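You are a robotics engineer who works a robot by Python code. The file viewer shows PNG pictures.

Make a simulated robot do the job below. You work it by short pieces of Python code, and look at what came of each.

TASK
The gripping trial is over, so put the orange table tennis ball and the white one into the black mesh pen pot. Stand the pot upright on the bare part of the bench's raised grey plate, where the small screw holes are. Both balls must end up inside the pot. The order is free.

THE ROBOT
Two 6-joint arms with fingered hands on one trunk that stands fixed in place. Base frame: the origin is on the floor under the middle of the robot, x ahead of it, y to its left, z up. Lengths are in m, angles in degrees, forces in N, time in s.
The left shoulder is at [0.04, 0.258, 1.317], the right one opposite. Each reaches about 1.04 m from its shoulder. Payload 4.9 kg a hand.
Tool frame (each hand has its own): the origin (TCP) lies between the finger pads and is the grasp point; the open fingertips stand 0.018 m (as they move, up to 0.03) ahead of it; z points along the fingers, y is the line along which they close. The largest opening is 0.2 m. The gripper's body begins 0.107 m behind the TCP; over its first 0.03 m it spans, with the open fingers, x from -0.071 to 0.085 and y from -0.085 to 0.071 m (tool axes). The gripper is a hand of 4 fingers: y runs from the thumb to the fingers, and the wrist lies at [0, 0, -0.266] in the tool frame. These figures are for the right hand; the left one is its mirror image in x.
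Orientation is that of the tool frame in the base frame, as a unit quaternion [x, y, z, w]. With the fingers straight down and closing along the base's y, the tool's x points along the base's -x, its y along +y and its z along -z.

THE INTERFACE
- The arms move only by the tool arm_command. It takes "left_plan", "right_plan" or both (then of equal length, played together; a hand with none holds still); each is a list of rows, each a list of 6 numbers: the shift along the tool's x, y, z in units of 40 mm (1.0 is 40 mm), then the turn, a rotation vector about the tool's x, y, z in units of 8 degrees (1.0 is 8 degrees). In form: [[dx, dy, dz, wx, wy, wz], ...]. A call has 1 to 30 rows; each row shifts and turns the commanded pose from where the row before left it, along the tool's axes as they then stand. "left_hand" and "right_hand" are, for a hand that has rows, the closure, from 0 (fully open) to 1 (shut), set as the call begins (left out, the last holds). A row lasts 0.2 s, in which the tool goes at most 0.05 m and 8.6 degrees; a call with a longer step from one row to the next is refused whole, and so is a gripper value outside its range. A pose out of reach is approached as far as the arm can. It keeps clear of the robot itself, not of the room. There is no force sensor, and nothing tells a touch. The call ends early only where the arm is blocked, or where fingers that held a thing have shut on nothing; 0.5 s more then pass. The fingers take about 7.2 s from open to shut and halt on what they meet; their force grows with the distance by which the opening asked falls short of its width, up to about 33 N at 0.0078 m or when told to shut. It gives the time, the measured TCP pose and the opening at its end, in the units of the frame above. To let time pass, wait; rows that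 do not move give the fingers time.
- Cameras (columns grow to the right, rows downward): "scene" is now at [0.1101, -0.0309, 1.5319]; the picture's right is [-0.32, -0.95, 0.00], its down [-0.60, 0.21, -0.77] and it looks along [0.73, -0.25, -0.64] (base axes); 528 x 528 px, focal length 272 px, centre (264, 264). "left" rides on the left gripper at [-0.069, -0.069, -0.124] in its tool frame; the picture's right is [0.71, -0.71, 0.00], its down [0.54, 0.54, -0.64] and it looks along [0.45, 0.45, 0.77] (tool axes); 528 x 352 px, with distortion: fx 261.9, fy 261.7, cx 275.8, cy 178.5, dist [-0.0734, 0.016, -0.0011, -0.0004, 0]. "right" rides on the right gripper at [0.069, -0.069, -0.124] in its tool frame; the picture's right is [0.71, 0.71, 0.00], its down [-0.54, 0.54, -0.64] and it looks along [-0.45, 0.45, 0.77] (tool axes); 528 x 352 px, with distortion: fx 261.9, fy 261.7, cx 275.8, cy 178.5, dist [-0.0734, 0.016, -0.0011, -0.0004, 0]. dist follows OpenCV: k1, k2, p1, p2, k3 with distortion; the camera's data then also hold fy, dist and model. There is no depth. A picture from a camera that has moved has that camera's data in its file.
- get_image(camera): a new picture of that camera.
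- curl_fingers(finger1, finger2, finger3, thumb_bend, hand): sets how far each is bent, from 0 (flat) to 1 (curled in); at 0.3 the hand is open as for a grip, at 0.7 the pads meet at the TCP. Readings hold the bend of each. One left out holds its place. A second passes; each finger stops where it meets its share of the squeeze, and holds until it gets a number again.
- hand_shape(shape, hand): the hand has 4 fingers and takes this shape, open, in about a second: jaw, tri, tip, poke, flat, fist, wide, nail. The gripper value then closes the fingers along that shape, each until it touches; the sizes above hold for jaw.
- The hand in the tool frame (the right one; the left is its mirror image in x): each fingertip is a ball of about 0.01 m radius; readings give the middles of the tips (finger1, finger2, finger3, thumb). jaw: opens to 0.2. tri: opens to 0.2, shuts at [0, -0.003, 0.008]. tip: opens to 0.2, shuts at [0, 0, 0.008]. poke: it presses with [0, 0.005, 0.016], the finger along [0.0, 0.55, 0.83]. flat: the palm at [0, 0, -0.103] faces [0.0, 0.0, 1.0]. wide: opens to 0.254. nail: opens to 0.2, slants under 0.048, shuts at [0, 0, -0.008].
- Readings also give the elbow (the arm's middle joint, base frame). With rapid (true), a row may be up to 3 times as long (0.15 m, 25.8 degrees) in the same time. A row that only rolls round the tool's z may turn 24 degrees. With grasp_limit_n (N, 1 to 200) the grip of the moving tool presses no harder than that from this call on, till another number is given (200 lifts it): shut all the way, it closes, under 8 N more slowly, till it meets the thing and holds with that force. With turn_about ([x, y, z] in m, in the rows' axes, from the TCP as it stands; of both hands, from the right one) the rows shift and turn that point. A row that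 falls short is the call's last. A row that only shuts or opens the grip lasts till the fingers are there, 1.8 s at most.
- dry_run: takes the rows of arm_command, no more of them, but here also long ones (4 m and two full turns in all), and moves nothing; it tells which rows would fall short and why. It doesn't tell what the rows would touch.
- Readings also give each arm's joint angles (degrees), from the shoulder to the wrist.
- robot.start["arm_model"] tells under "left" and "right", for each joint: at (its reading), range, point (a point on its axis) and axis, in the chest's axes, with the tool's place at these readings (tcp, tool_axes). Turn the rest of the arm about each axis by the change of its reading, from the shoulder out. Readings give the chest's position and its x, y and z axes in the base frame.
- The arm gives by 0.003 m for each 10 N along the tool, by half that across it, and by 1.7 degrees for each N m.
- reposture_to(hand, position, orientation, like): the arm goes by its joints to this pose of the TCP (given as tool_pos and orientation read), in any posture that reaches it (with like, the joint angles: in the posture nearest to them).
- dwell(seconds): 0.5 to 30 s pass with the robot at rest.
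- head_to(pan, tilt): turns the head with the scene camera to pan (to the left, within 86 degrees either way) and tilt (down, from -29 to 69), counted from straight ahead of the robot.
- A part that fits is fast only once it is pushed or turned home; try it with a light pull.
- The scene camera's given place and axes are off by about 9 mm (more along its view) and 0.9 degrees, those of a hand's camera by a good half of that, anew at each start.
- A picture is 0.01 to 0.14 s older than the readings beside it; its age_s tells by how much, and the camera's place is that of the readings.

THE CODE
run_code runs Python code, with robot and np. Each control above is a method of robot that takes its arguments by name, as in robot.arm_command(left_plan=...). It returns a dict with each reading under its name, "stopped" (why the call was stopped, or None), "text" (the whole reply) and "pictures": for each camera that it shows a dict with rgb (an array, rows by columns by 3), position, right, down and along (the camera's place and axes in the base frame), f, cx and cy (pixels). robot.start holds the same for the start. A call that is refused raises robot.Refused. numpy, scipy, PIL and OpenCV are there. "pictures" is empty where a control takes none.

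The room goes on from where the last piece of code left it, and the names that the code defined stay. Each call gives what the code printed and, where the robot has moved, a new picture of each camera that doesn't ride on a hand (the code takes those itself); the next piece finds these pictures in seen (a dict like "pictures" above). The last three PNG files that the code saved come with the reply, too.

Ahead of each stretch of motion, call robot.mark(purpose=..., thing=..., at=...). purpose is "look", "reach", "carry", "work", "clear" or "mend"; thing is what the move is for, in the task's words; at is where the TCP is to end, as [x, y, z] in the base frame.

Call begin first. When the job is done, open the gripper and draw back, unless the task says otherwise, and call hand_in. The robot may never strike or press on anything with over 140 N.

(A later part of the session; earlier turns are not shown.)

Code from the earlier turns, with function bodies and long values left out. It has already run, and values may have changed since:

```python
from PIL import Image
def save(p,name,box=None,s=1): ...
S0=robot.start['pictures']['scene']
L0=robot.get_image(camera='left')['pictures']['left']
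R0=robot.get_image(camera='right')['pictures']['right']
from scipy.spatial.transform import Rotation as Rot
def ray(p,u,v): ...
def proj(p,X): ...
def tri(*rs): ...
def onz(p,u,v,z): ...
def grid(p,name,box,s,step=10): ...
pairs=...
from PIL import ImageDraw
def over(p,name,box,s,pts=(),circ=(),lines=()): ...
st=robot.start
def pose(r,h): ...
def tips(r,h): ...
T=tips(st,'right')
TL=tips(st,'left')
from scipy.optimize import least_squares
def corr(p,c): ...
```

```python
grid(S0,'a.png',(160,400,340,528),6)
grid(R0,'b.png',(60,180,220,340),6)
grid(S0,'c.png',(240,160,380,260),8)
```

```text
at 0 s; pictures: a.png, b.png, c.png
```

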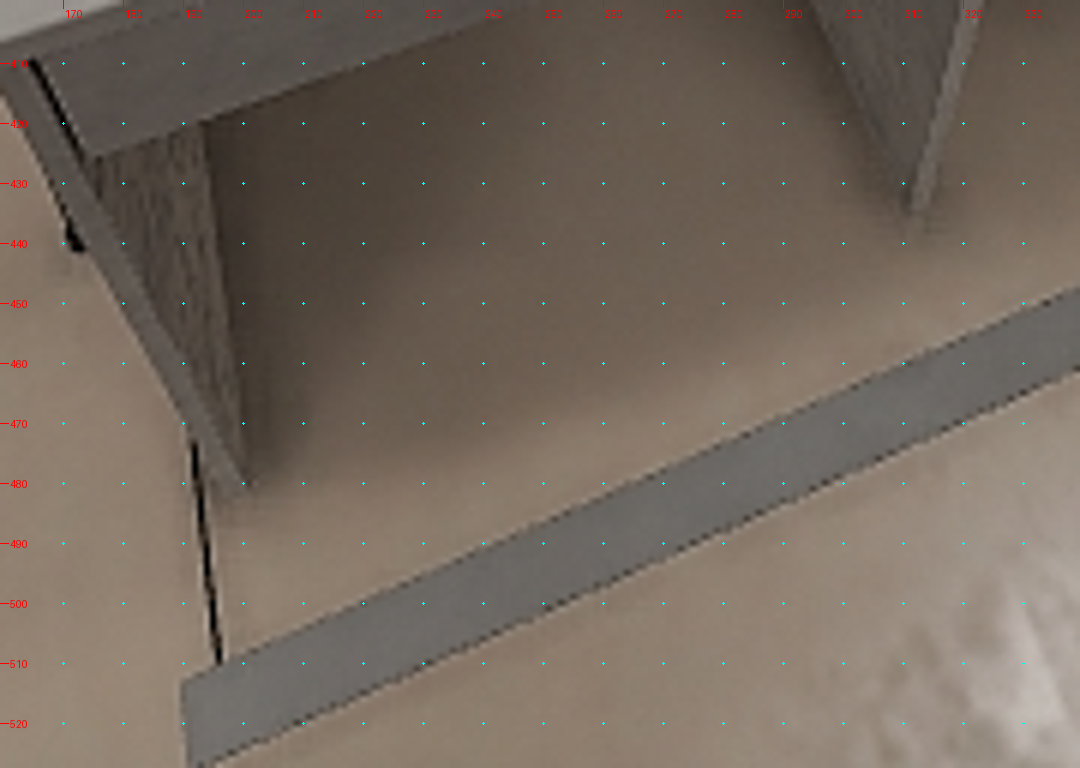

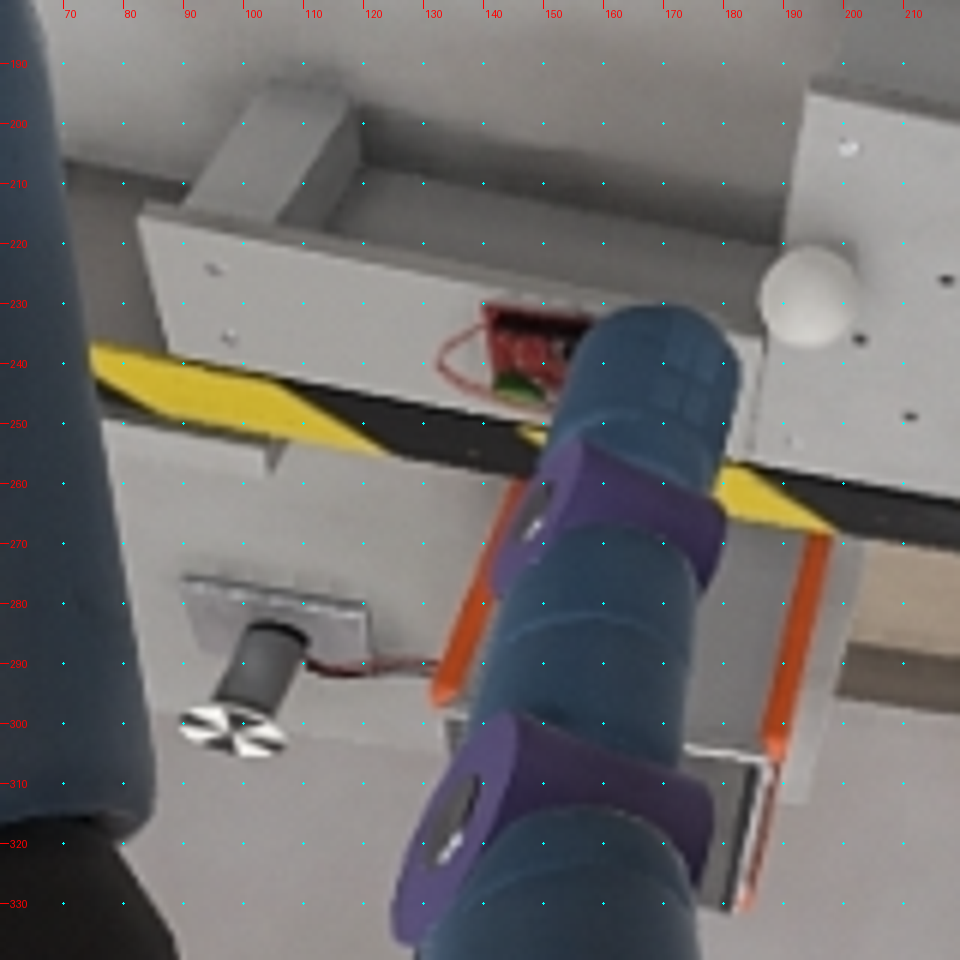

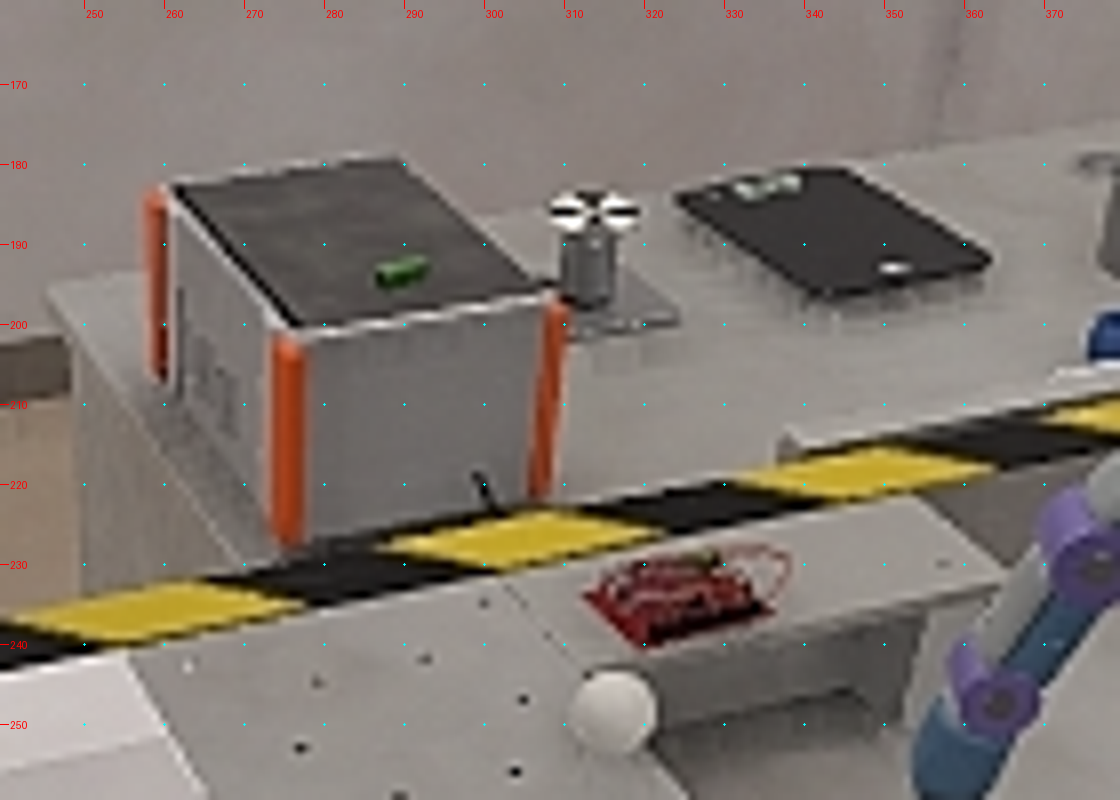

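```python
pairs.update({'leg':((312.4,435),(266.5,28)),'strip':((189.6,513.2),(395.3,52.3)),'cab':((196,510.2),(390,50.7)),
'disc':((313.8,185.8),(98.3,301.2)),'s5':((357.3,229.9),(95,224.3)),'paperl':((193.2,310.3),(395.8,224.8)),'paperb':((255.4,240.6),(256.8,267.8))})
OBS=[] # (pic, camname, key, uv, sigma)
for k,(a,b) in pairs.items():
    s=0.4 if k[0] in 'hs' or k in('white','orange') else 0.7
    OBS+= [(S0,'s',k,a,s),(R0,'r',k,b,s)]
TIPOBS=[(S0,'s',st,0,(436.5,300.8),0.8),(S0,'s',st,1,(358.7,255.2),0.8),(S0,'s',st,2,(402.7,230.5),0.8),(S0,'s',st,3,(477.8,264.7),0.8),
(R0,'r',st,2,(169.6,243.0),1.5),(R0,'r',st,1,(362.8,241.8),1.5),(R0,'r',st,3,(80.5,23),4),(R0,'r',st,0,(441,22),4)]
plate=['h1','h2','h3','h4','h5','h6','s1','s2','s3','corner']
floor=['leg','strip','cab']
def BA(OBS,TIPOBS,verbose=True,freef=True):
    keys=sorted({o[2] for o in OBS})
    X0={k:tri(*[ray(o[0],*o[3]) for o in OBS if o[2]==k])[0] for k in keys}
    N=21
    def cam(p,c,x):
        q=corr(p,x[0:6] if c=='s' else x[6:12])
        if c=='r':
            q['f']=p['f']*(1+x[15]);q['fy']=p['fy']*(1+x[15]);q['cx']=p['cx']+x[16];q['cy']=p['cy']+x[17]
        else:
            q['f']=p['f']*(1+x[18]);q['cx']=p['cx']+x[19];q['cy']=p['cy']+x[20]
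        return q
    def res(x,det=False):
        P={k:x[N+3*i:N+3*i+3] for i,k in enumerate(keys)}
        r=[];D=[];cache={}
        def C(p,c):
            if id(p) not in cache: cache[id(p)]=cam(p,c,x)
            return cache[id(p)]
        for p,c,k,uv,s in OBS:
            e=proj(C(p,c),P[k])[0]-uv; r+=list(e/s);D.append((c,k,e.round(1)))
        for p,c,rd,i,uv,s in TIPOBS:
            pp,R=pose(rd,'right');t=np.array(rd['right_fingertips'][i]);t=t.copy()
            t[:2]+=x[13]*t[:2]/np.linalg.norm(t[:2]);t[2]+=x[14]
            e=proj(C(p,c),pp+R.apply(t))[0]-uv;r+=list(e/s);D.append((c,i,e.round(1)))
        r+=list(x[0:3]/[.005,.005,.008])+list(x[3:6]/np.radians(.6))+list(x[6:9]/[.003,.003,.005])+list(x[9:12]/np.radians(.35))
        r+=[x[13]/.002,x[14]/.002,x[15]/.005,x[16]/1,x[17]/1,x[18]/.005,(x[19]+.5)/.7,(x[20]+.5)/.7]
        r+=[(P[k][2]-x[12])/.0005 for k in plate if k in P]
        r+=[(P[k][2])/.005 for k in floor if k in P]
        if 'rim' in P and 'bot' in P: r+=list((P['rim']-P['bot'])[:2]/.001)
        return (P,D) if det else np.array(r)
    x0=np.r_[np.zeros(N),np.concatenate([X0[k] for k in keys])];x0[12]=.86
    so=least_squares(res,x0,x_scale='jac')
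    x=so.x;P,D=res(x,True)
    cov=np.linalg.inv(so.jac.T@so.jac);sd=np.sqrt(np.diag(cov))
    print('cost',so.cost,len(so.fun)-len(x));print('scene',(x[:3]*1e3).round(1),np.degrees(x[3:6]).round(2),'hand',(x[6:9]*1e3).round(1),np.degrees(x[9:12]).round(2),x[12:N].round(4))
    for i,k in enumerate(keys): print(k,P[k].round(4),(sd[N+3*i:N+3*i+3]*1e3).round(1))
    if verbose: print([ (c,k,list(e)) for c,k,e in D if np.abs(e).max()>0.9])
    return P,(lambda p,c:cam(p,c,x)),x
P,CAM,xx=BA(OBS,TIPOBS)
```

```text
cost 10.726699358549638 52
scene [ 6.6  1.3 -3.5] [0.94 0.2  0.27] hand [3.2 0.7 3.3] [0.21 0.45 0.25] [ 8.962e-01  1.800e-03 -3.000e-04  1.000e-03 -9.017e-01  2.983e-01
  6.000e-04 -6.611e-01 -2.010e-01]
bot [ 0.5688 -0.4833  0.802 ] [2.9 2.  5.2]
cab [ 0.4367  0.1515 -0.001 ] [6.5 6.9 4.7]
corner [ 0.7598 -0.5319  0.8962] [3.8 2.6 3.9]
disc [ 1.4797 -0.8345  0.8799] [26.  11.1 11.7]
h1 [ 0.8524 -0.4625  0.8963] [4.2 2.5 3.9]
h2 [ 0.8521 -0.4023  0.8962] [4.3 2.6 3.9]
h3 [ 0.9037 -0.3714  0.8962] [4.8 2.8 3.9]
h4 [ 0.9559 -0.4016  0.8962] [5.3 2.9 3.9]
h5 [ 0.956  -0.462   0.8962] [5.2 2.8 3.9]
h6 [ 0.9049 -0.4926  0.8963] [4.7 2.7 3.9]
leg [ 5.310e-01 -4.431e-01  3.000e-04] [6.1 5.8 4.8]
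orange [ 0.9854 -0.0601  0.916 ] [5.7 4.4 4.4]
paperb [ 1.0062 -0.3155  0.9011] [8.5 3.6 6.1]
paperc [ 0.7235 -0.3167  0.8938] [4.5 2.8 4.9]
paperl [ 0.7151 -0.0182  0.8933] [4.2 4.5 4.3]
rim [ 0.5689 -0.4832  0.892 ] [2.9 1.9 4.4]
s1 [ 0.7844 -0.5133  0.8962] [3.6 2.3 3.9]
s2 [ 0.7839 -0.347   0.8963] [3.7 2.5 3.8]
s3 [ 0.9932 -0.3453  0.8961] [5.7 3.2 3.9]
s5 [ 0.9465 -0.77    0.8966] [9.5 5.9 7.2]
strip [4.352e-01 1.786e-01 4.000e-04] [6.3 6.7 4.6]
white [ 0.855  -0.5154  0.9171] [5.4 2.5 4.7]
[('r', 0, [np.float64(-2.1), np.float64(0.2)])]
at 0 s; pictures: none, as the robot has not moved
```

```python
AM=st['arm_model']['right'];CH=np.array(st['chest position'])
def fk(q,full=False):
    T=np.eye(4);pts=[]
    for i in range(7):
        a=np.array(AM['axis'][i]);p=np.array(AM['point'][i])
        pts.append(T[:3,:3]@p+T[:3,3]+CH)
        if np.linalg.norm(a)<.5: continue
        Ri=Rot.from_rotvec(a/np.linalg.norm(a)*np.radians(q[i]-AM['at'][i])).as_matrix()
        Ti=np.eye(4);Ti[:3,:3]=Ri;Ti[:3,3]=p-Ri@p;T=T@Ti
    p=T[:3,:3]@np.array(AM['tcp'])+T[:3,3]+CH
    R=Rot.from_matrix(T[:3,:3]@np.array(AM['tool_axes']).T)
    return (p,R,pts) if full else (p,R)
idx=[0,1,3,4,5,6];lo=np.array(AM['range'])[idx,0];hi=np.array(AM['range'])[idx,1]
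def ik(p,R,q0):
    def f(x):
        q=np.zeros(7);q[idx]=x;a,b=fk(q);return np.r_[a-p,0.2*(b*R.inv()).as_rotvec()]
    so=least_squares(f,np.clip(np.array(q0)[idx],lo+.01,hi-.01),bounds=(lo,hi),xtol=1e-10,ftol=1e-12,gtol=1e-12)
    q=np.zeros(7);q[idx]=so.x;return q,np.linalg.norm(so.fun)
def ori(psi,phi,rho):
    s,f,r=np.radians([psi,phi,rho])
    z=np.array([np.cos(f)*np.cos(s),np.cos(f)*np.sin(s),-np.sin(f)]);rt=np.array([np.sin(s),-np.cos(s),0]);low=np.array([-np.sin(f)*np.cos(s),-np.sin(f)*np.sin(s),-np.cos(f)])
    x=np.cos(r)*low+np.sin(r)*rt
    return Rot.from_matrix(np.c_[x,np.cross(z,x),z])
q0=np.array(st['right_joint angles'])
for e in (2,5,10,12,15,20,25,30):
    q=q0.copy();q[3]=e;pts=fk(q,True)[2];print(e,np.linalg.norm(pts[5]-pts[1]).round(4))
def rows_from(p,R,poses):
    rows=[]
    for p2,R2 in poses:
        rows.append([float(v) for v in np.r_[R.inv().apply(p2-p)/.04,np.degrees((R.inv()*R2).as_rotvec())/8]]);p,R=p2,R2
    return rows
cp,cR=pose(st,'right')
W=P['white'].copy();O=P['orange'].copy()
for phi in (60,65,68,70):
    R=ori(-17.5,phi,45);p=W-R.apply([0,0,.015]);q,e=ik(p,R,q0);print('W',phi,q.round(1),round(e,4))
    print(robot.dry_run(right_plan=rows_from(cp,cR,[(p,R)]))['text'])
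for phi in (22,26,30,32,34):
    R=ori(12,phi,45);p=O-R.apply([0.018,0.018,.017]);q,e=ik(p,R,[60,20,0,40,-90,30,90]);print('O',phi,q.round(1),round(e,4))
    print(robot.dry_run(right_plan=rows_from(cp,cR,[(p,R)]))['text'])
```

```text
2 0.7721
5 0.7732
10 0.7738
12 0.7737
15 0.773
20 0.7707
25 0.767
30 0.7618
W 60 [  44.3   26.5    0.    51.  -164.    72.8   18.2] 0.0626
right hand would fall short: row 1 (row 1: joint 2 at its end (1 is at the shoulder); short by 0.264 m and 31.0 degrees; another posture of the arm reaches the last pose)
right fingertips at the last pose, as now bent (base frame): [[0.764, -0.567, 0.884], [0.81, -0.42, 0.883], [0.938, -0.46, 0.96], [0.892, -0.608, 0.961]]
W 65 [  48.4   26.4    0.    45.2 -164.    75.7   15.4] 0.0698
right hand would fall short: row 1 (row 1: joint 2 at its end (1 is at the shoulder); short by 0.273 m and 31.0 degrees; another posture of the arm reaches the last pose)
right fingertips at the last pose, as now bent (base frame): [[0.762, -0.566, 0.89], [0.808, -0.419, 0.89], [0.941, -0.461, 0.955], [0.895, -0.609, 0.955]]
W 68 [  51.2   26.2    0.    40.8 -164.    76.9   13.6] 0.0744
right hand would fall short: row 1 (row 1: joint 2 at its end (1 is at the shoulder); short by 0.277 m and 31.0 degrees; another posture of the arm reaches the last pose)
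right fingertips at the last pose, as now bent (base frame): [[0.76, -0.566, 0.894], [0.807, -0.419, 0.894], [0.943, -0.462, 0.951], [0.897, -0.61, 0.951]]
W 70 [  53.6   26.     0.    36.9 -164.    77.3   12.3] 0.0776
right hand would fall short: row 1 (row 1: joint 2 at its end (1 is at the shoulder); short by 0.277 m and 30.0 degrees; another posture of the arm reaches the last pose)
right fingertips at the last pose, as now bent (base frame): [[0.76, -0.566, 0.896], [0.806, -0.419, 0.896], [0.944, -0.462, 0.949], [0.898, -0.61, 0.949]]
O 22 [  57.4  -10.3    0.    20.9 -164.    12.3   16.8] 0.0111
right hand would fall short: row 1 (row 1: joint 2 at its end (1 is at the shoulder); short by 0.612 m and 85.0 degrees; another posture of the arm reaches the last pose)
right fingertips at the last pose, as now bent (base frame): [[0.973, -0.141, 0.87], [0.941, 0.01, 0.87], [0.998, 0.022, 1.013], [1.03, -0.129, 1.014]]
O 26 [  69.1  -10.4    0.     2.  -164.     8.5   20.6] 0.0087
right hand would fall short: row 1 (row 1: joint 2 at its end (1 is at the shoulder); short by 0.618 m and 84.0 degrees; another posture of the arm reaches the last pose)
right fingertips at the last pose, as now bent (base frame): [[0.971, -0.141, 0.872], [0.938, 0.009, 0.872], [1.005, 0.024, 1.011], [1.037, -0.128, 1.011]]
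O 30 [  70.2   -9.9    0.     2.  -164.    13.8   18.3] 0.0127
right hand would fall short: row 1 (row 1: joint 2 at its end (1 is at the shoulder); short by 0.62 m and 82.0 degrees; another posture of the arm reaches the last pose)
right fingertips at the last pose, as now bent (base frame): [[0.968, -0.142, 0.874], [0.936, 0.009, 0.874], [1.011, 0.025, 1.008], [1.044, -0.126, 1.008]]
O 32 [  70.7   -9.7    0.     2.  -164.    16.2   17.3] 0.0159
right hand would fall short: row 1 (row 1: joint 2 at its end (1 is at the shoulder); short by 0.622 m and 81.0 degrees; another posture of the arm reaches the last pose)
right fingertips at the last pose, as now bent (base frame): [[0.966, -0.142, 0.876], [0.934, 0.009, 0.876], [1.014, 0.026, 1.006], [1.047, -0.126, 1.007]]
O 34 [  71.1   -9.5    0.     2.  -164.    18.4   16.4] 0.0195
right hand would fall short: row 1 (row 1: joint 2 at its end (1 is at the shoulder); short by 0.623 m and 81.0 degrees; no clear posture reaches the last pose from here)
right fingertips at the last pose, as now bent (base frame): [[0.965, -0.142, 0.877], [0.933, 0.008, 0.877], [1.017, 0.026, 1.004], [1.05, -0.125, 1.005]]
at 0 s; pictures: scene
```

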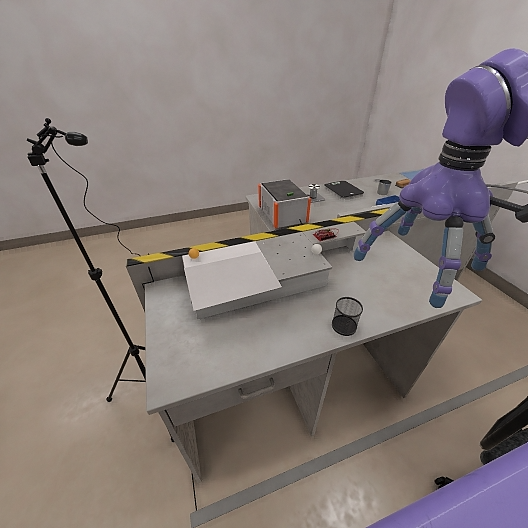

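```python
rng=np.random.default_rng(0)
def allik(p,R,n=40,tol=2e-4):
    out=[]
    for _ in range(n):
        q=np.zeros(7);q[idx]=rng.uniform(lo,hi);q,e=ik(p,R,q)
        if e<tol and not any(np.abs(q-o).max()<1.5 for o in out): out.append(q)
    return sorted(out,key=lambda q:(q[5]>0,q[0]))
def show(name,p,R):
    print(name,p.round(3))
    for q in allik(p,R): print('   ',q.round(1),'elbow',fk(q,True)[2][3].round(2))
show('start',cp,cR)
POT=P['rim'].copy();TG=np.mean([P['h%d'%i] for i in range(1,7)],0);print(TG)
R=ori(-17.5,66,45);show('W',W-R.apply([0,0,.015]),R)
R=ori(-17.5,66,45);show('Wdrop',POT+[0,0,.02]-R.apply([0,0,.015]),R)
R=ori(12,29,45);show('O',O-R.apply([0.018,0.018,.017]),R)
R=ori(12,29,45);show('Opre',O+[-.08,-.02,.06]-R.apply([0.018,0.018,.017]),R)
R=ori(-12,60,0);show('potgrasp',POT+[0,0,-.02]-R.apply([0,0,.018]),R)
R=ori(-12,60,0);show('potplace',TG+[0,0,.07]-R.apply([0,0,.018]),R)
```

```text
start [ 0.406 -0.462  1.211]
    [  16.9  102.8    0.   119.1  151.5 -122.1    7.9] elbow [ 0.05 -0.62  1.41]
    [  16.9  102.9    0.   119.1 -112.6  122.   103.7] elbow [ 0.05 -0.62  1.41]
[ 0.90417148 -0.43206899  0.89623913]
W [ 0.849 -0.514  0.931]
    [  59.3   18.1    0.    35.5   32.8  -85.6 -107.3] elbow [ 0.36 -0.37  1.16]
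    [ 59.4  18.1   0.   35.5 163.1  85.5  23.1] elbow [ 0.36 -0.37  1.16]
Wdrop [ 0.563 -0.481  0.926]
    [-41.4 131.3   0.  112.2  75.6 -29.8 -45.1] elbow [ 0.23 -0.54  1.48]
    [   2.5   48.8    0.   112.3   71.4 -105.1  -68.7] elbow [ 0.08 -0.54  1.07]
    [ -41.4  131.3    0.   112.2 -119.5   29.8  119.8] elbow [ 0.23 -0.54  1.48]
O [ 0.983 -0.061  0.946]
    [  60.5  -11.4    0.    20.6    3.4  -23.9 -132.3] elbow [ 0.37 -0.18  1.17]
Opre [ 0.903 -0.081  1.006]
    [  37.8  -13.7    0.    68.6   11.3  -54.1 -129.7] elbow [ 0.29 -0.17  1.05]
    [ 37.8 -13.7   0.   68.6 162.7  54.1  21.6] elbow [ 0.29 -0.17  1.05]
potgrasp [ 0.56  -0.481  0.888]
    [ -6.8  52.2   0.  113.2  61.5 -85.  -33.6] elbow [ 0.04 -0.55  1.09]
potplace [ 0.895 -0.43   0.982]
    [ 60.8  11.9   0.   39.9  28.8 -84.4 -62.7] elbow [ 0.37 -0.34  1.17]
    [ 60.8  11.9   0.   39.8 160.   84.4  68.4] elbow [ 0.37 -0.34  1.17]
at 0 s; pictures: none, as the robot has not moved
```

```python
RW=ori(-17.5,66,45)
gW=W-RW.apply([0,0,.015])
preW=gW+np.array([-.06,.019,.14])
qpre,e=ik(preW,RW,[59,18,0,40,33,-86,-107]);print(preW,qpre.round(1),e)
for t in np.linspace(0,1,11):
    p,R,pts=fk(q0+(qpre-q0)*t,True)
    d=preW-cp;s=np.clip((p-cp)@d/(d@d),0,1)
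    print(round(t,1),p.round(3),R.apply([0,0,1]).round(2),'elbow',pts[3].round(2),'dev',np.linalg.norm(p-cp-s*d).round(3))
Sc=CAM(S0,'s');Rc=CAM(R0,'r')
# barrier top
for a,b in [((287.5,228),(198.3,268)),((277.5,235),(221.3,263.5)),((263,232),(234.5,274)),((363.5,217.8),(73,236.5)),((330,219.6),(124,255)),((344.5,222),(104,242.8))]:
    print(tri(ray(Sc,*a),ray(Rc,*b)))
```

```text
[ 0.78919309 -0.49455497  1.07078199] [  52.9   21.5    0.    67.5   53.  -120.7  -86.8] 7.415544978631778e-16
0.0 [ 0.405 -0.462  1.21 ] [-0.  0. -1.] elbow [ 0.05 -0.62  1.4 ] dev 0.001
0.1 [ 0.496 -0.408  1.242] [ 0.3   0.35 -0.89] elbow [ 0.06 -0.63  1.35] dev 0.085
0.2 [ 0.578 -0.368  1.327] [ 0.56  0.63 -0.55] elbow [ 0.08 -0.63  1.31] dev 0.197
0.3 [ 0.639 -0.38   1.443] [ 0.72  0.69 -0.06] elbow [ 0.11 -0.62  1.26] dev 0.312
0.4 [ 0.68  -0.457  1.541] [0.79 0.48 0.38] elbow [ 0.13 -0.61  1.22] dev 0.405
0.5 [ 0.71  -0.578  1.574] [0.8  0.07 0.59] elbow [ 0.17 -0.59  1.19] dev 0.457
0.6 [ 0.742 -0.69   1.521] [ 0.8  -0.35  0.49] elbow [ 0.2  -0.56  1.16] dev 0.458
0.7 [ 0.777 -0.743  1.4  ] [ 0.79 -0.6   0.13] elbow [ 0.24 -0.53  1.15] dev 0.399
0.8 [ 0.804 -0.713  1.257] [ 0.74 -0.59 -0.32] elbow [ 0.27 -0.49  1.13] dev 0.286
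0.9 [ 0.809 -0.617  1.14 ] [ 0.61 -0.38 -0.7 ] elbow [ 0.31 -0.44  1.13] dev 0.142
1.0 [ 0.789 -0.495  1.071] [ 0.39 -0.12 -0.91] elbow [ 0.34 -0.4   1.13] dev 0.0
(array([ 1.06285951, -0.48439968,  0.89870769]), [0.0010543243317396628, 0.0010543243317398567])
(array([ 1.02466471, -0.42142382,  0.89569888]), [0.0010372861155406024, 0.001037286115540475])
(array([ 1.06998547, -0.37095852,  0.89576475]), [8.10046442321115e-05, 8.100464423193231e-05])
(array([ 0.97688781, -0.81478828,  0.92922189]), [0.0032341280558044632, 0.0032341280558046393])
(array([ 1.06748676, -0.70285796,  0.89737614]), [0.0006409882420203996, 0.0006409882420203363])
(array([ 1.02754135, -0.75632214,  0.89529224]), [4.452251385641064e-05, 4.4522513856551444e-05])
at 0 s; pictures: none, as the robot has not moved
```

```python
from scipy.optimize import minimize
def jpath(qa,qb,n=15):
    Ps=np.array([fk(qa+(qb-qa)*t)[0] for t in np.linspace(0,1,n)])
    d=Ps[-1]-Ps[0];s=np.clip((Ps-Ps[0])@d/(d@d),0,1)
    return Ps,np.linalg.norm(Ps-Ps[0]-np.outer(s,d),axis=1).max(),np.linalg.norm(np.diff(Ps,axis=0),axis=1).sum()
def cost(x):
    q=np.zeros(7);q[idx]=x;Ps,dev,L=jpath(q0,q,11);p,R=fk(q)
    ang=(R.inv()*RW).magnitude()
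    return L+np.linalg.norm(p-gW)+0.15*ang+50*max(0,dev-.17)**2*10+200*max(0,1.08-p[2])**2+.01*max(0,q[5]+30)**2
for x0 in ([45,25,60,20,-35,-110],[30,30,80,0,-35,-120]):
    so=minimize(cost,x0,method='Powell',options=dict(maxfev=1200,xtol=.3,ftol=1e-4))
    q=np.zeros(7);q[idx]=so.x;Ps,dev,L=jpath(q0,q,11);p,R=fk(q)
    print(q.round(1),so.fun,dev,L,p.round(3),R.apply([0,0,1]).round(2),np.degrees((R.inv()*RW).magnitude()));print(Ps.round(2))
```

```text
[ 27.9  -7.4   0.   71.3 -86.5 -50.1 -50.1] 1.0585103329443835 0.17001054797107942 0.6453552239372727 [ 0.837 -0.363  1.078] [ 0.74 -0.65  0.15] 76.85392300862907
[[ 0.41 -0.46  1.21]
 [ 0.5  -0.45  1.2 ]
 [ 0.58 -0.43  1.2 ]
 [ 0.66 -0.41  1.22]
 [ 0.73 -0.41  1.24]
 [ 0.78 -0.42  1.25]
 [ 0.82 -0.44  1.25]
 [ 0.84 -0.45  1.23]
 [ 0.85 -0.44  1.18]
 [ 0.85 -0.42  1.13]
 [ 0.84 -0.36  1.08]]
[  25.9   14.1    0.    66.5 -107.9  -30.    -7.8] 0.9429319485626345 0.11718705369627934 0.5727719194927658 [ 0.849 -0.509  1.078] [ 0.85 -0.43  0.32] 84.77092323260659
[[ 0.41 -0.46  1.21]
 [ 0.49 -0.47  1.2 ]
 [ 0.57 -0.47  1.2 ]
 [ 0.65 -0.48  1.21]
 [ 0.71 -0.49  1.22]
 [ 0.76 -0.51  1.22]
 [ 0.8  -0.53  1.21]
 [ 0.83 -0.54  1.19]
 [ 0.85 -0.55  1.16]
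 [ 0.85 -0.54  1.12]
 [ 0.85 -0.51  1.08]]
at 0 s; pictures: none, as the robot has not moved
```

```python
preW=gW+np.array([-.075,.024,.17])
qpre,e=ik(preW,RW,[59,18,0,40,33,-86,-107]);print(preW,qpre.round(1),e)
robot.mark(purpose='reach',thing='white table tennis ball',at=[float(v) for v in gW])
try:
    r=robot.reposture_to(hand='right',position=[float(v) for v in preW],orientation=[float(v) for v in RW.as_quat()],like=[float(v) for v in qpre])
    print(r['text'])
except robot.Refused as ex: print('refused',ex)
```

```text
[ 0.77419309 -0.48955497  1.10078199] [  53.    22.1    0.    72.    58.2 -128.1  -81.6] 6.027770446178776e-16
clock: 11.0
left_tool_pos: [0.4456, 0.4065, 1.2001]
left_orientation: [0.0, 1.0, 0.001, -0.001]
left_width: 0.1999
left_shape: jaw
left_bend: [0.3, 0.3, 0.3, 0.3]
left_fingertips: [[-0.1098, 0.0002, 0.008], [0.0002, 0.1099, 0.0079], [0.1093, 0.0007, 0.0084], [-0.0004, -0.1096, 0.0077]]
left_joint angles: [-1.4, 137.2, 0.0, 117.7, -70.0, 81.3, -93.4]
left_elbow: [0.0773, 0.5108, 1.5894]
right_tool_pos: [0.7738, -0.4897, 1.101]
right_orientation: [-0.231, 0.951, -0.108, 0.177]
right_width: 0.2
right_shape: jaw
right_bend: [0.3, 0.3, 0.3, 0.3]
right_fingertips: [[0.1092, -0.0003, 0.0079], [0.0, 0.1094, 0.0079], [-0.1095, -0.0004, 0.009], [-0.0002, -0.1097, 0.0081]]
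right_joint angles: [53.1, 22.2, 0.0, 72.0, 58.3, -128.2, -81.4]
right_elbow: [0.3338, -0.3985, 1.1354]
chest position: [-0.0004, -0.0007, 1.3167]
chest axes: [[1.0, 0.0, 0.0], [0.0, 1.0, 0.0], [0.0, 0.0, 1.0]]
head pan, tilt: [-18.9, 39.5]
at 11 s; pictures: scene
```

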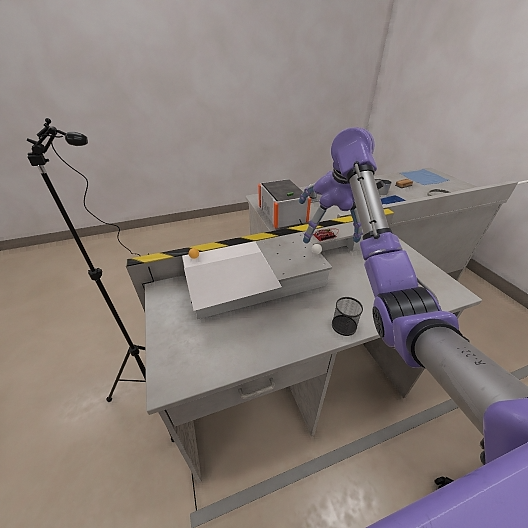

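```python
r1=r;S1=seen['scene'];g=robot.get_image(camera='right');R1=g['pictures']['right']
cp,cR=preW.copy(),RW
save(R1,'a.png',s=3)
over(CAM(R1,'r'),'b.png',(0,0,528,352),3,[P[k] for k in plate+['paperc','paperl','paperb']],[(W,.02),(O,.02)])
for k in plate+['paperc','paperl','paperb','white','orange']: print(k,proj(CAM(R1,'r'),P[k]).round(1))
```

```text
h1 [[286.7 102.2]]
h2 [[297.4 141.6]]
h3 [[272.6 160.3]]
h4 [[239.9 145.6]]
h5 [[226.4 111.5]]
h6 [[247.1  86.6]]
s1 [[328.9  52.1]]
s2 [[349.4 172.6]]
s3 [[234.1 173.6]]
corner [[348.1  29.1]]
paperc [[395.1 189.1]]
paperl [[402.7 304.3]]
paperb [[233.  187.9]]
white [[267.   67.1]]
orange [[276.4 277.8]]
at 11 s; pictures: a.png, b.png
```

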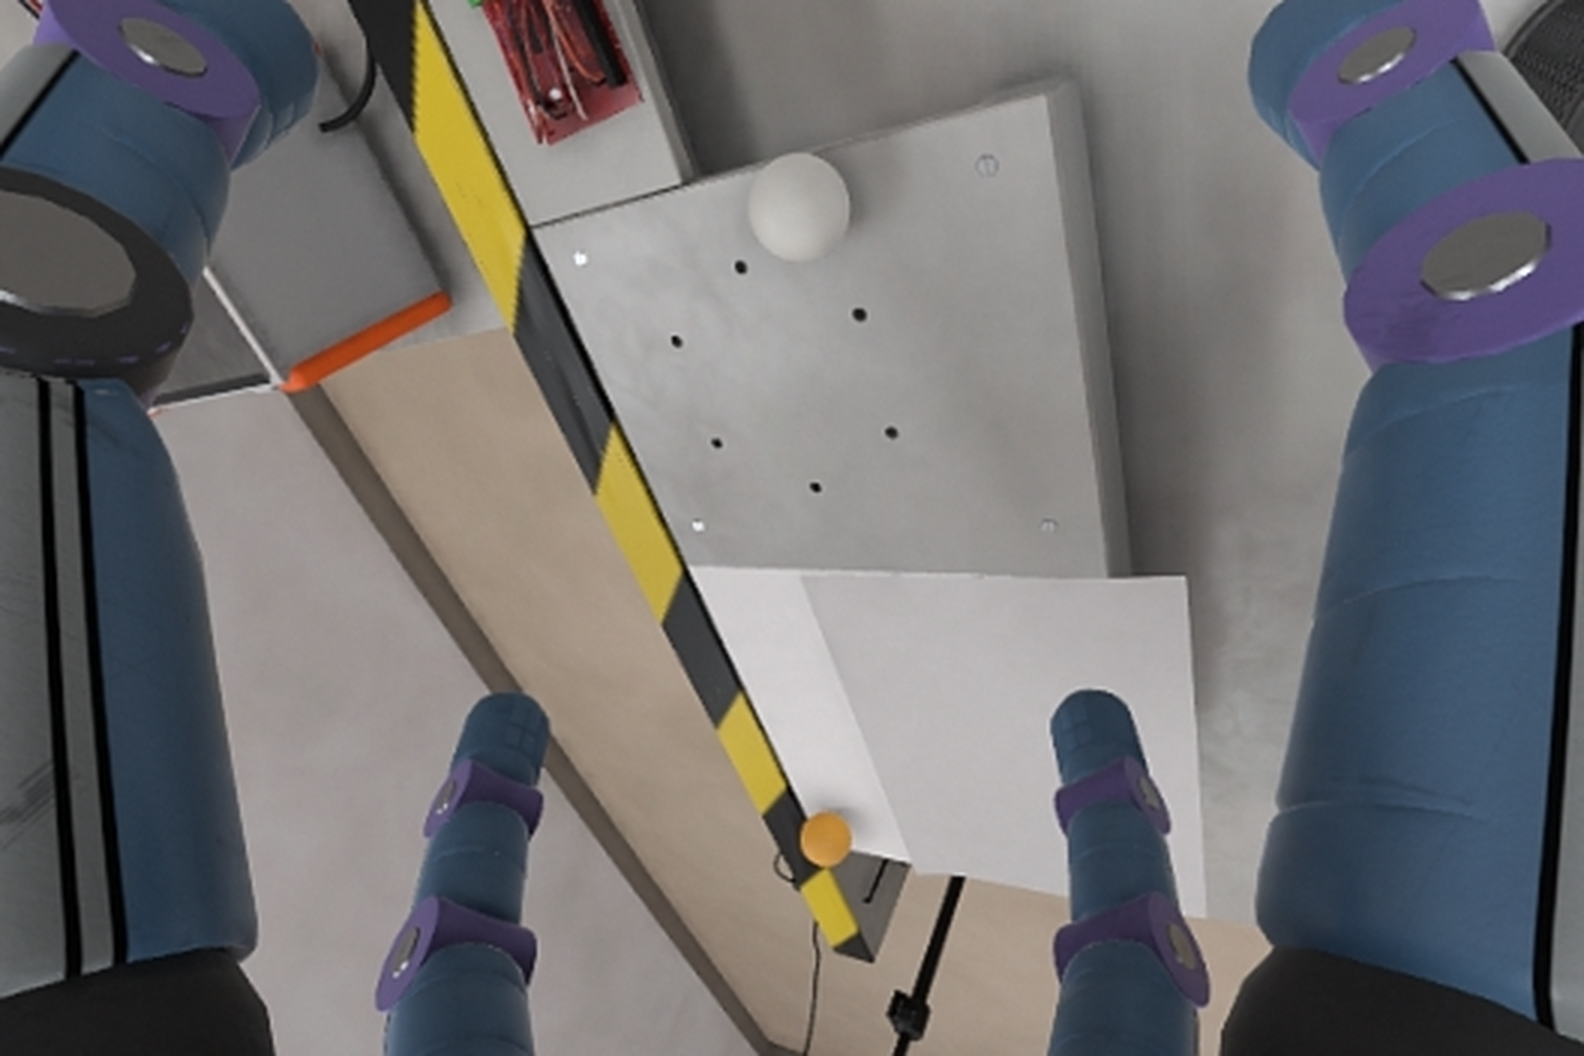

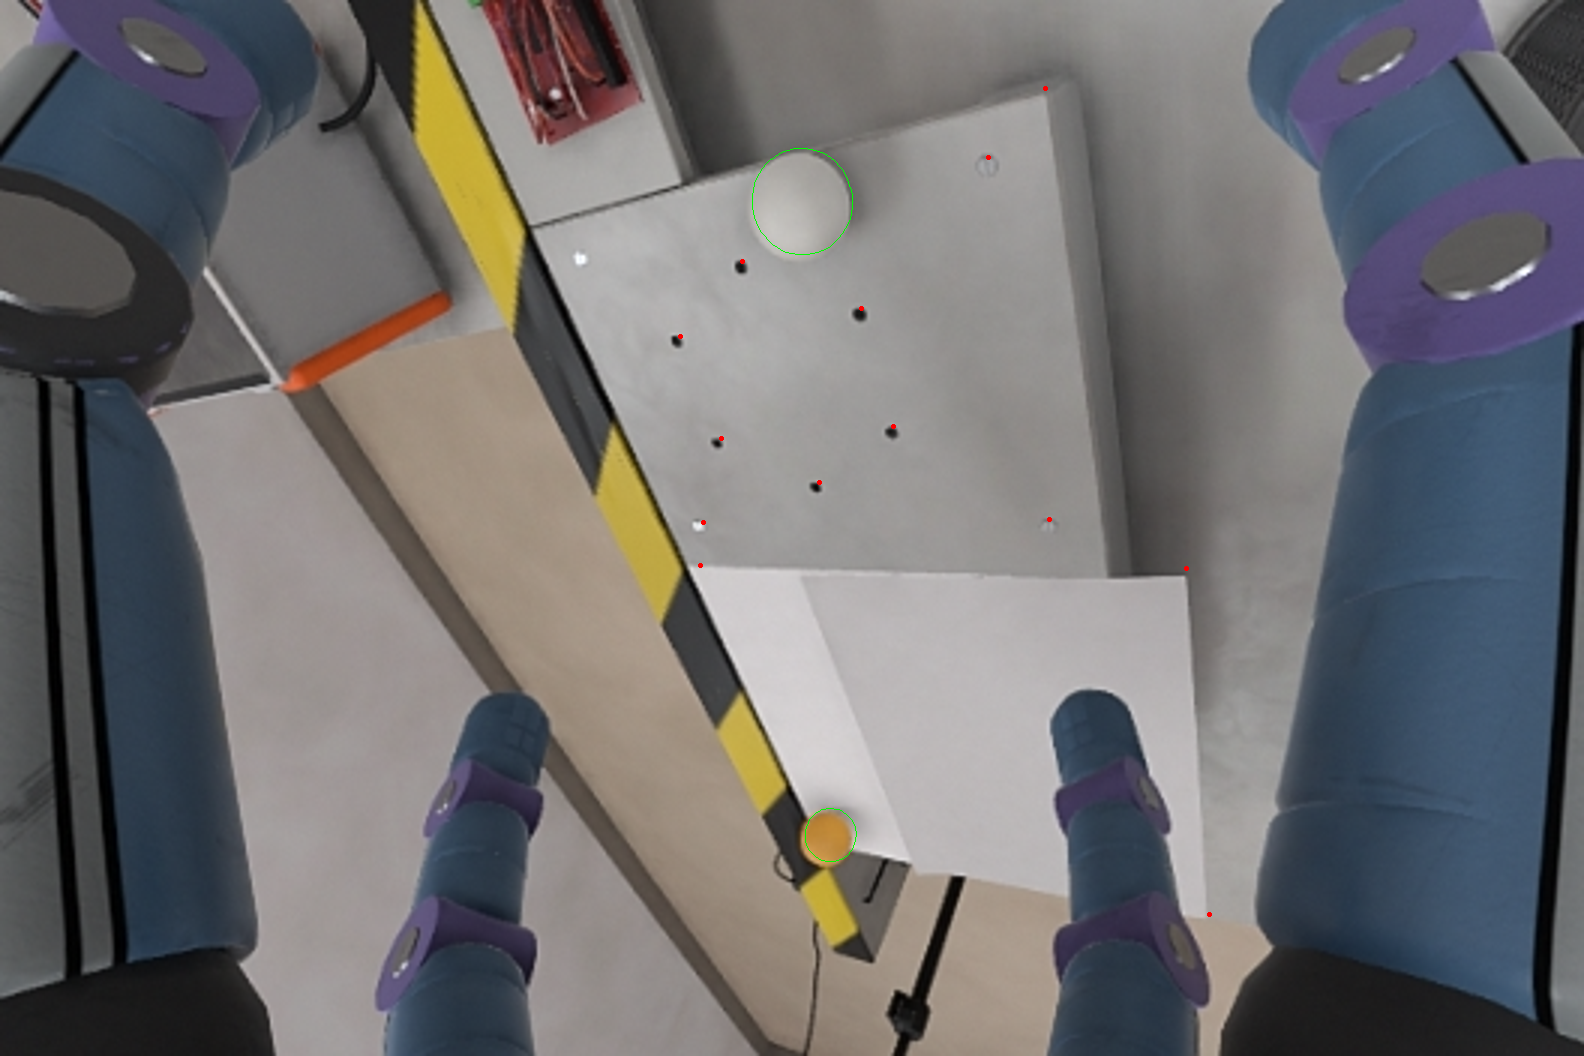

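```python
def s3(x,y): return (x/3-.5,y/3-.5)
new={'h1':(860,314.5),'h2':(891.5,432.5),'h3':(815.5,487.5),'h4':(716.5,443),'h5':(676.5,341.5),'h6':(740.5,267.5),'s1':(987,165),'s2':(1048,525.5),'s3':(698.5,525.5),'corner':(1046,95),'paperc':(1186,576),'paperl':(1206,919),'white':(799.5,207),'orange':(826,838.5)}
OBS+=[(R1,'r',k,s3(*v),0.4 if k[0]!='p' else 0.8) for k,v in new.items()]
P,CAM,xx=BA(OBS,TIPOBS)
T=tips(r1,'right')
over(CAM(S1,'s'),'a.png',(280,160,400,270),9,T,[(t,0.01) for t in T]+[(P['white'],.02)])
print(np.linalg.norm(P['orange']-CH-AM['point'][1]))
```

```text
cost 13.361404260730943 80
scene [ 7.9  1.3 -5.2] [ 1.05 -0.01  0.44] hand [ 2.7 -0.2  3.3] [-0.04  0.6   0.21] [ 8.9980e-01  1.8000e-03 -6.0000e-04 -1.0000e-04 -1.2393e+00  1.8000e-03
 -9.0000e-04 -6.7510e-01 -1.0910e-01]
bot [ 0.5699 -0.4814  0.8035] [2.4 1.5 4.8]
cab [ 0.4398  0.1578 -0.0007] [4.5 4.5 4.7]
corner [ 0.7591 -0.5296  0.8998] [1.2 0.9 2.8]
disc [ 1.4738 -0.8279  0.8871] [21.6  8.4 10. ]
h1 [ 0.8516 -0.4598  0.8999] [1.4 0.9 2.8]
h2 [ 0.8517 -0.3996  0.8998] [1.4 1.  2.7]
h3 [ 0.9039 -0.3688  0.8998] [1.6 1.1 2.7]
h4 [ 0.9565 -0.3991  0.8998] [1.8 1.1 2.8]
h5 [ 0.9563 -0.4591  0.8998] [1.9 1.  2.8]
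h6 [ 0.9044 -0.4896  0.8999] [1.7 1.  2.8]
leg [ 5.349e-01 -4.380e-01  2.000e-04] [4.5 4.1 4.8]
orange [ 0.9857 -0.0572  0.9208] [1.9 2.2 2.7]
paperb [ 1.0058 -0.3127  0.9055] [7.  2.1 5.3]
paperc [ 0.7225 -0.3146  0.8979] [1.3 1.5 2.8]
paperl [ 0.7145 -0.0161  0.8979] [1.6 2.4 2.8]
rim [ 0.5699 -0.4814  0.8931] [2.3 1.4 4.1]
s1 [ 0.7839 -0.5106  0.8998] [1.3 0.9 2.7]
s2 [ 0.7833 -0.3446  0.8999] [1.1 1.1 2.7]
s3 [ 0.9943 -0.3428  0.8997] [2.  1.2 2.8]
s5 [ 0.9449 -0.7658  0.9007] [7.2 4.1 6. ]
strip [0.4381 0.1849 0.0011] [4.1 4.2 4.5]
white [ 0.8551 -0.5133  0.9197] [1.8 1.  3.2]
[('r', 0, [np.float64(-1.2), np.float64(0.9)])]
1.0452227021173393
at 11 s; pictures: a.png
```

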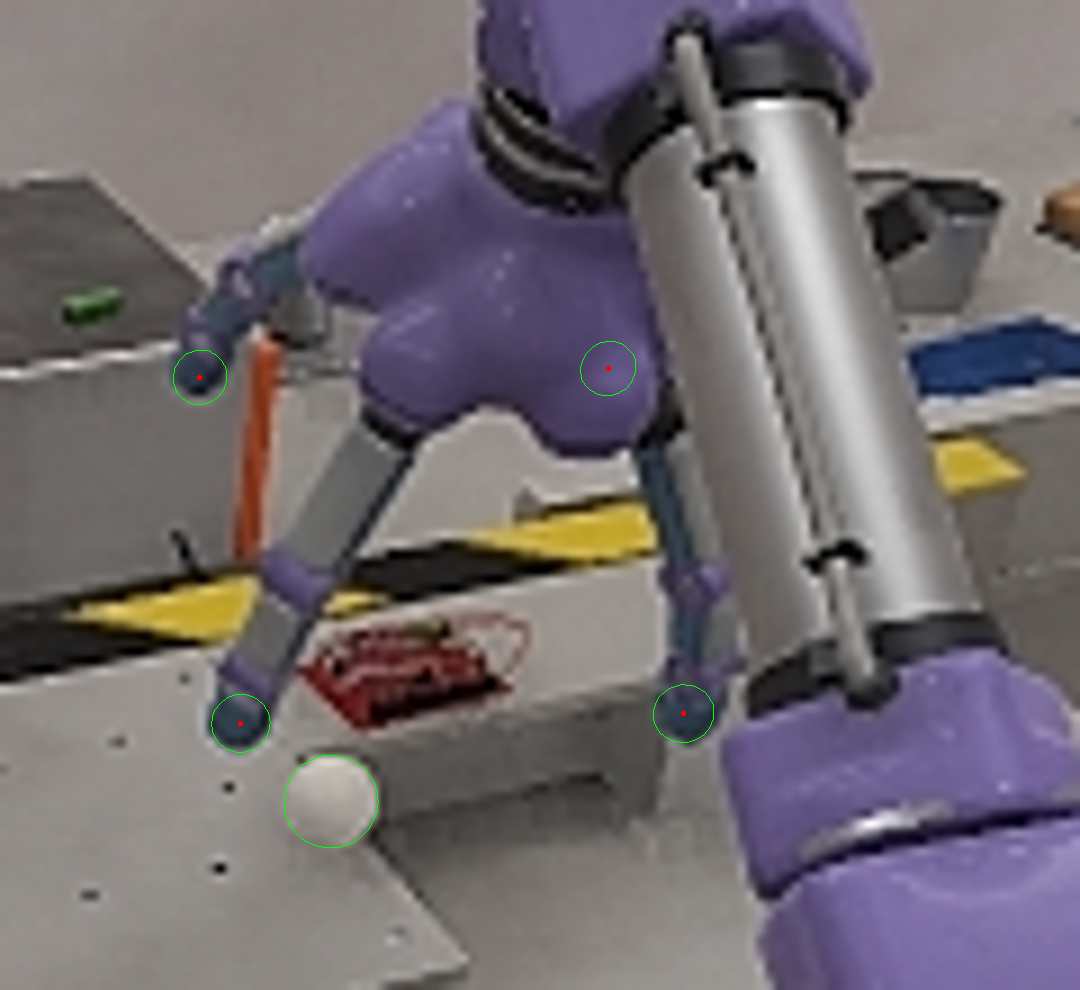

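```python
TIPOBS+=[(S1,'s',r1,0,(280+684/9-.5,160+714/9-.5),0.5),(S1,'s',r1,1,(280+239/9-.5,160+722/9-.5),0.5),(S1,'s',r1,2,(280+198/9-.5,160+372/9-.5),0.5)]
from scipy.spatial.transform import Slerp
from scipy.special import comb
def ease(n,a=.3):
    t=(np.arange(n)+.5)/n;v=np.minimum(1,np.minimum(t,1-t)/a);v=np.sin(v*np.pi/2);return np.cumsum(v)/v.sum()
def path(ctrl,R2,n,rw=(0,1),p0=None,R0_=None):
    p0=cp if p0 is None else p0;R0_=cR if R0_ is None else R0_
    C=np.array([p0]+list(ctrl));m=len(C)-1;u=np.linspace(0,1,400)
    B=sum(comb(m,i)*np.outer(u**i*(1-u)**(m-i),C[i]) for i in range(m+1))
    L=np.r_[0,np.cumsum(np.linalg.norm(np.diff(B,axis=0),axis=1))]
    sl=Slerp([0,1],Rot.concatenate([R0_,R2]));out=[]
    for s in ease(n):
        p=np.array([np.interp(s*L[-1],L,B[:,j]) for j in range(3)])
        w=np.clip((s-rw[0])/(rw[1]-rw[0]),0,1)
        if rw!=(0,1): w=w*w*(3-2*w)
        out.append((p,sl(min(1,w))))
    return out
def check(poses,q=None,pr=True):
    q=np.array(r['right_joint angles']) if q is None else q;mx=0
    for i,(p,R) in enumerate(poses):
        q2,e=ik(p,R,q);mx=max(mx,np.abs(q2-q).max());q=q2
        if pr and(i%4==0 or i==len(poses)-1 or e>5e-4): print(i,p.round(3),q.round(0),round(e,4))
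    rows=np.array(rows_from(cp,cR,poses))
    print('max joint step',round(mx,1),'max step',(np.linalg.norm(rows[:,:3],axis=1).max()*.04).round(3),(np.linalg.norm(rows[:,3:],axis=1).max()*8).round(1))
    t=robot.dry_run(right_plan=rows.tolist())['text'];print(t);return 'fall short' not in t
def rep(r):
    print('stopped',r['stopped'],'clock',r['clock'])
    for k in r:
        if k.startswith('right_'): print(' ',k,r[k])
    p,R=pose(r,'right');print('  err mm',((p-cp)*1e3).round(1),'deg',np.degrees((R*cR.inv()).as_rotvec()).round(2))
def go(poses,**kw):
    global cp,cR,r
    r=robot.arm_command(right_plan=rows_from(cp,cR,poses),**kw);cp,cR=poses[-1];rep(r)
    extra=[l for l in r['text'].split('\n') if not l.startswith(('left_','right_','chest','head','clock'))]
    if extra: print(extra)
    return r
W=P['white'].copy();O=P['orange'].copy()
gW=W-RW.apply([0,0,.015])
ps=path([gW+RW.apply([0,0,-.04])+[0,0,.003]],RW,22)
if check(ps):
    go(ps,right_hand=0.69,grasp_limit_n=200)
    R2=robot.get_image(camera='right')['pictures']['right'];r2=r
    T=tips(r,'right');over(CAM(R2,'r'),'b.png',(0,0,528,352),3,[P[k] for k in plate],[(W,.02),(O,.02)]+[(t,.01) for t in T])
```

```text
0 [ 0.775 -0.49   1.1  ] [  53.   22.    0.   72.   58. -128.  -82.] 0.0
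4 [ 0.783 -0.492  1.081] [  53.   22.    0.   69.   55. -123.  -85.] 0.0
8 [ 0.797 -0.496  1.052] [  53.   21.    0.   65.   50. -116.  -89.] 0.0
12 [ 0.811 -0.5    1.022] [  53.   20.    0.   60.   46. -109.  -94.] 0.0
16 [ 0.825 -0.504  0.993] [  54.   19.    0.   53.   42. -102.  -98.] 0.0
20 [ 0.833 -0.507  0.974] [  56.   19.    0.   48.   39.  -97. -101.] 0.0
21 [ 0.834 -0.507  0.973] [  56.   19.    0.   48.   39.  -97. -101.] 0.0
max joint step 1.8 max step 0.008 0.0
every row is in reach
right fingertips at the last pose, as now bent (base frame): [[0.746, -0.56, 0.935], [0.793, -0.413, 0.935], [0.927, -0.455, 0.997], [0.881, -0.603, 0.998]]
stopped None clock 15.8
  right_tool_pos [0.8336, -0.506, 0.973]
  right_orientation [-0.23, 0.951, -0.107, 0.177]
  right_width 0.0617
  right_shape jaw
  right_bend [0.58, 0.58, 0.58, 0.58]
  right_fingertips [[0.0401, -0.0002, 0.0083], [-0.0001, 0.0398, 0.0083], [-0.0394, -0.0001, 0.0075], [-0.0003, -0.0415, 0.0083]]
  right_joint angles [55.6, 18.9, 0.0, 48.1, 38.6, -97.2, -100.7]
  right_elbow [0.3506, -0.3799, 1.144]
  err mm [-0.1  0.6  0. ] deg [ 0.14  0.09 -0.29]
["right joints allow a turn about the tool's z of: [270.0, -70.0]"]
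at 16 s; pictures: scene, b.png
```

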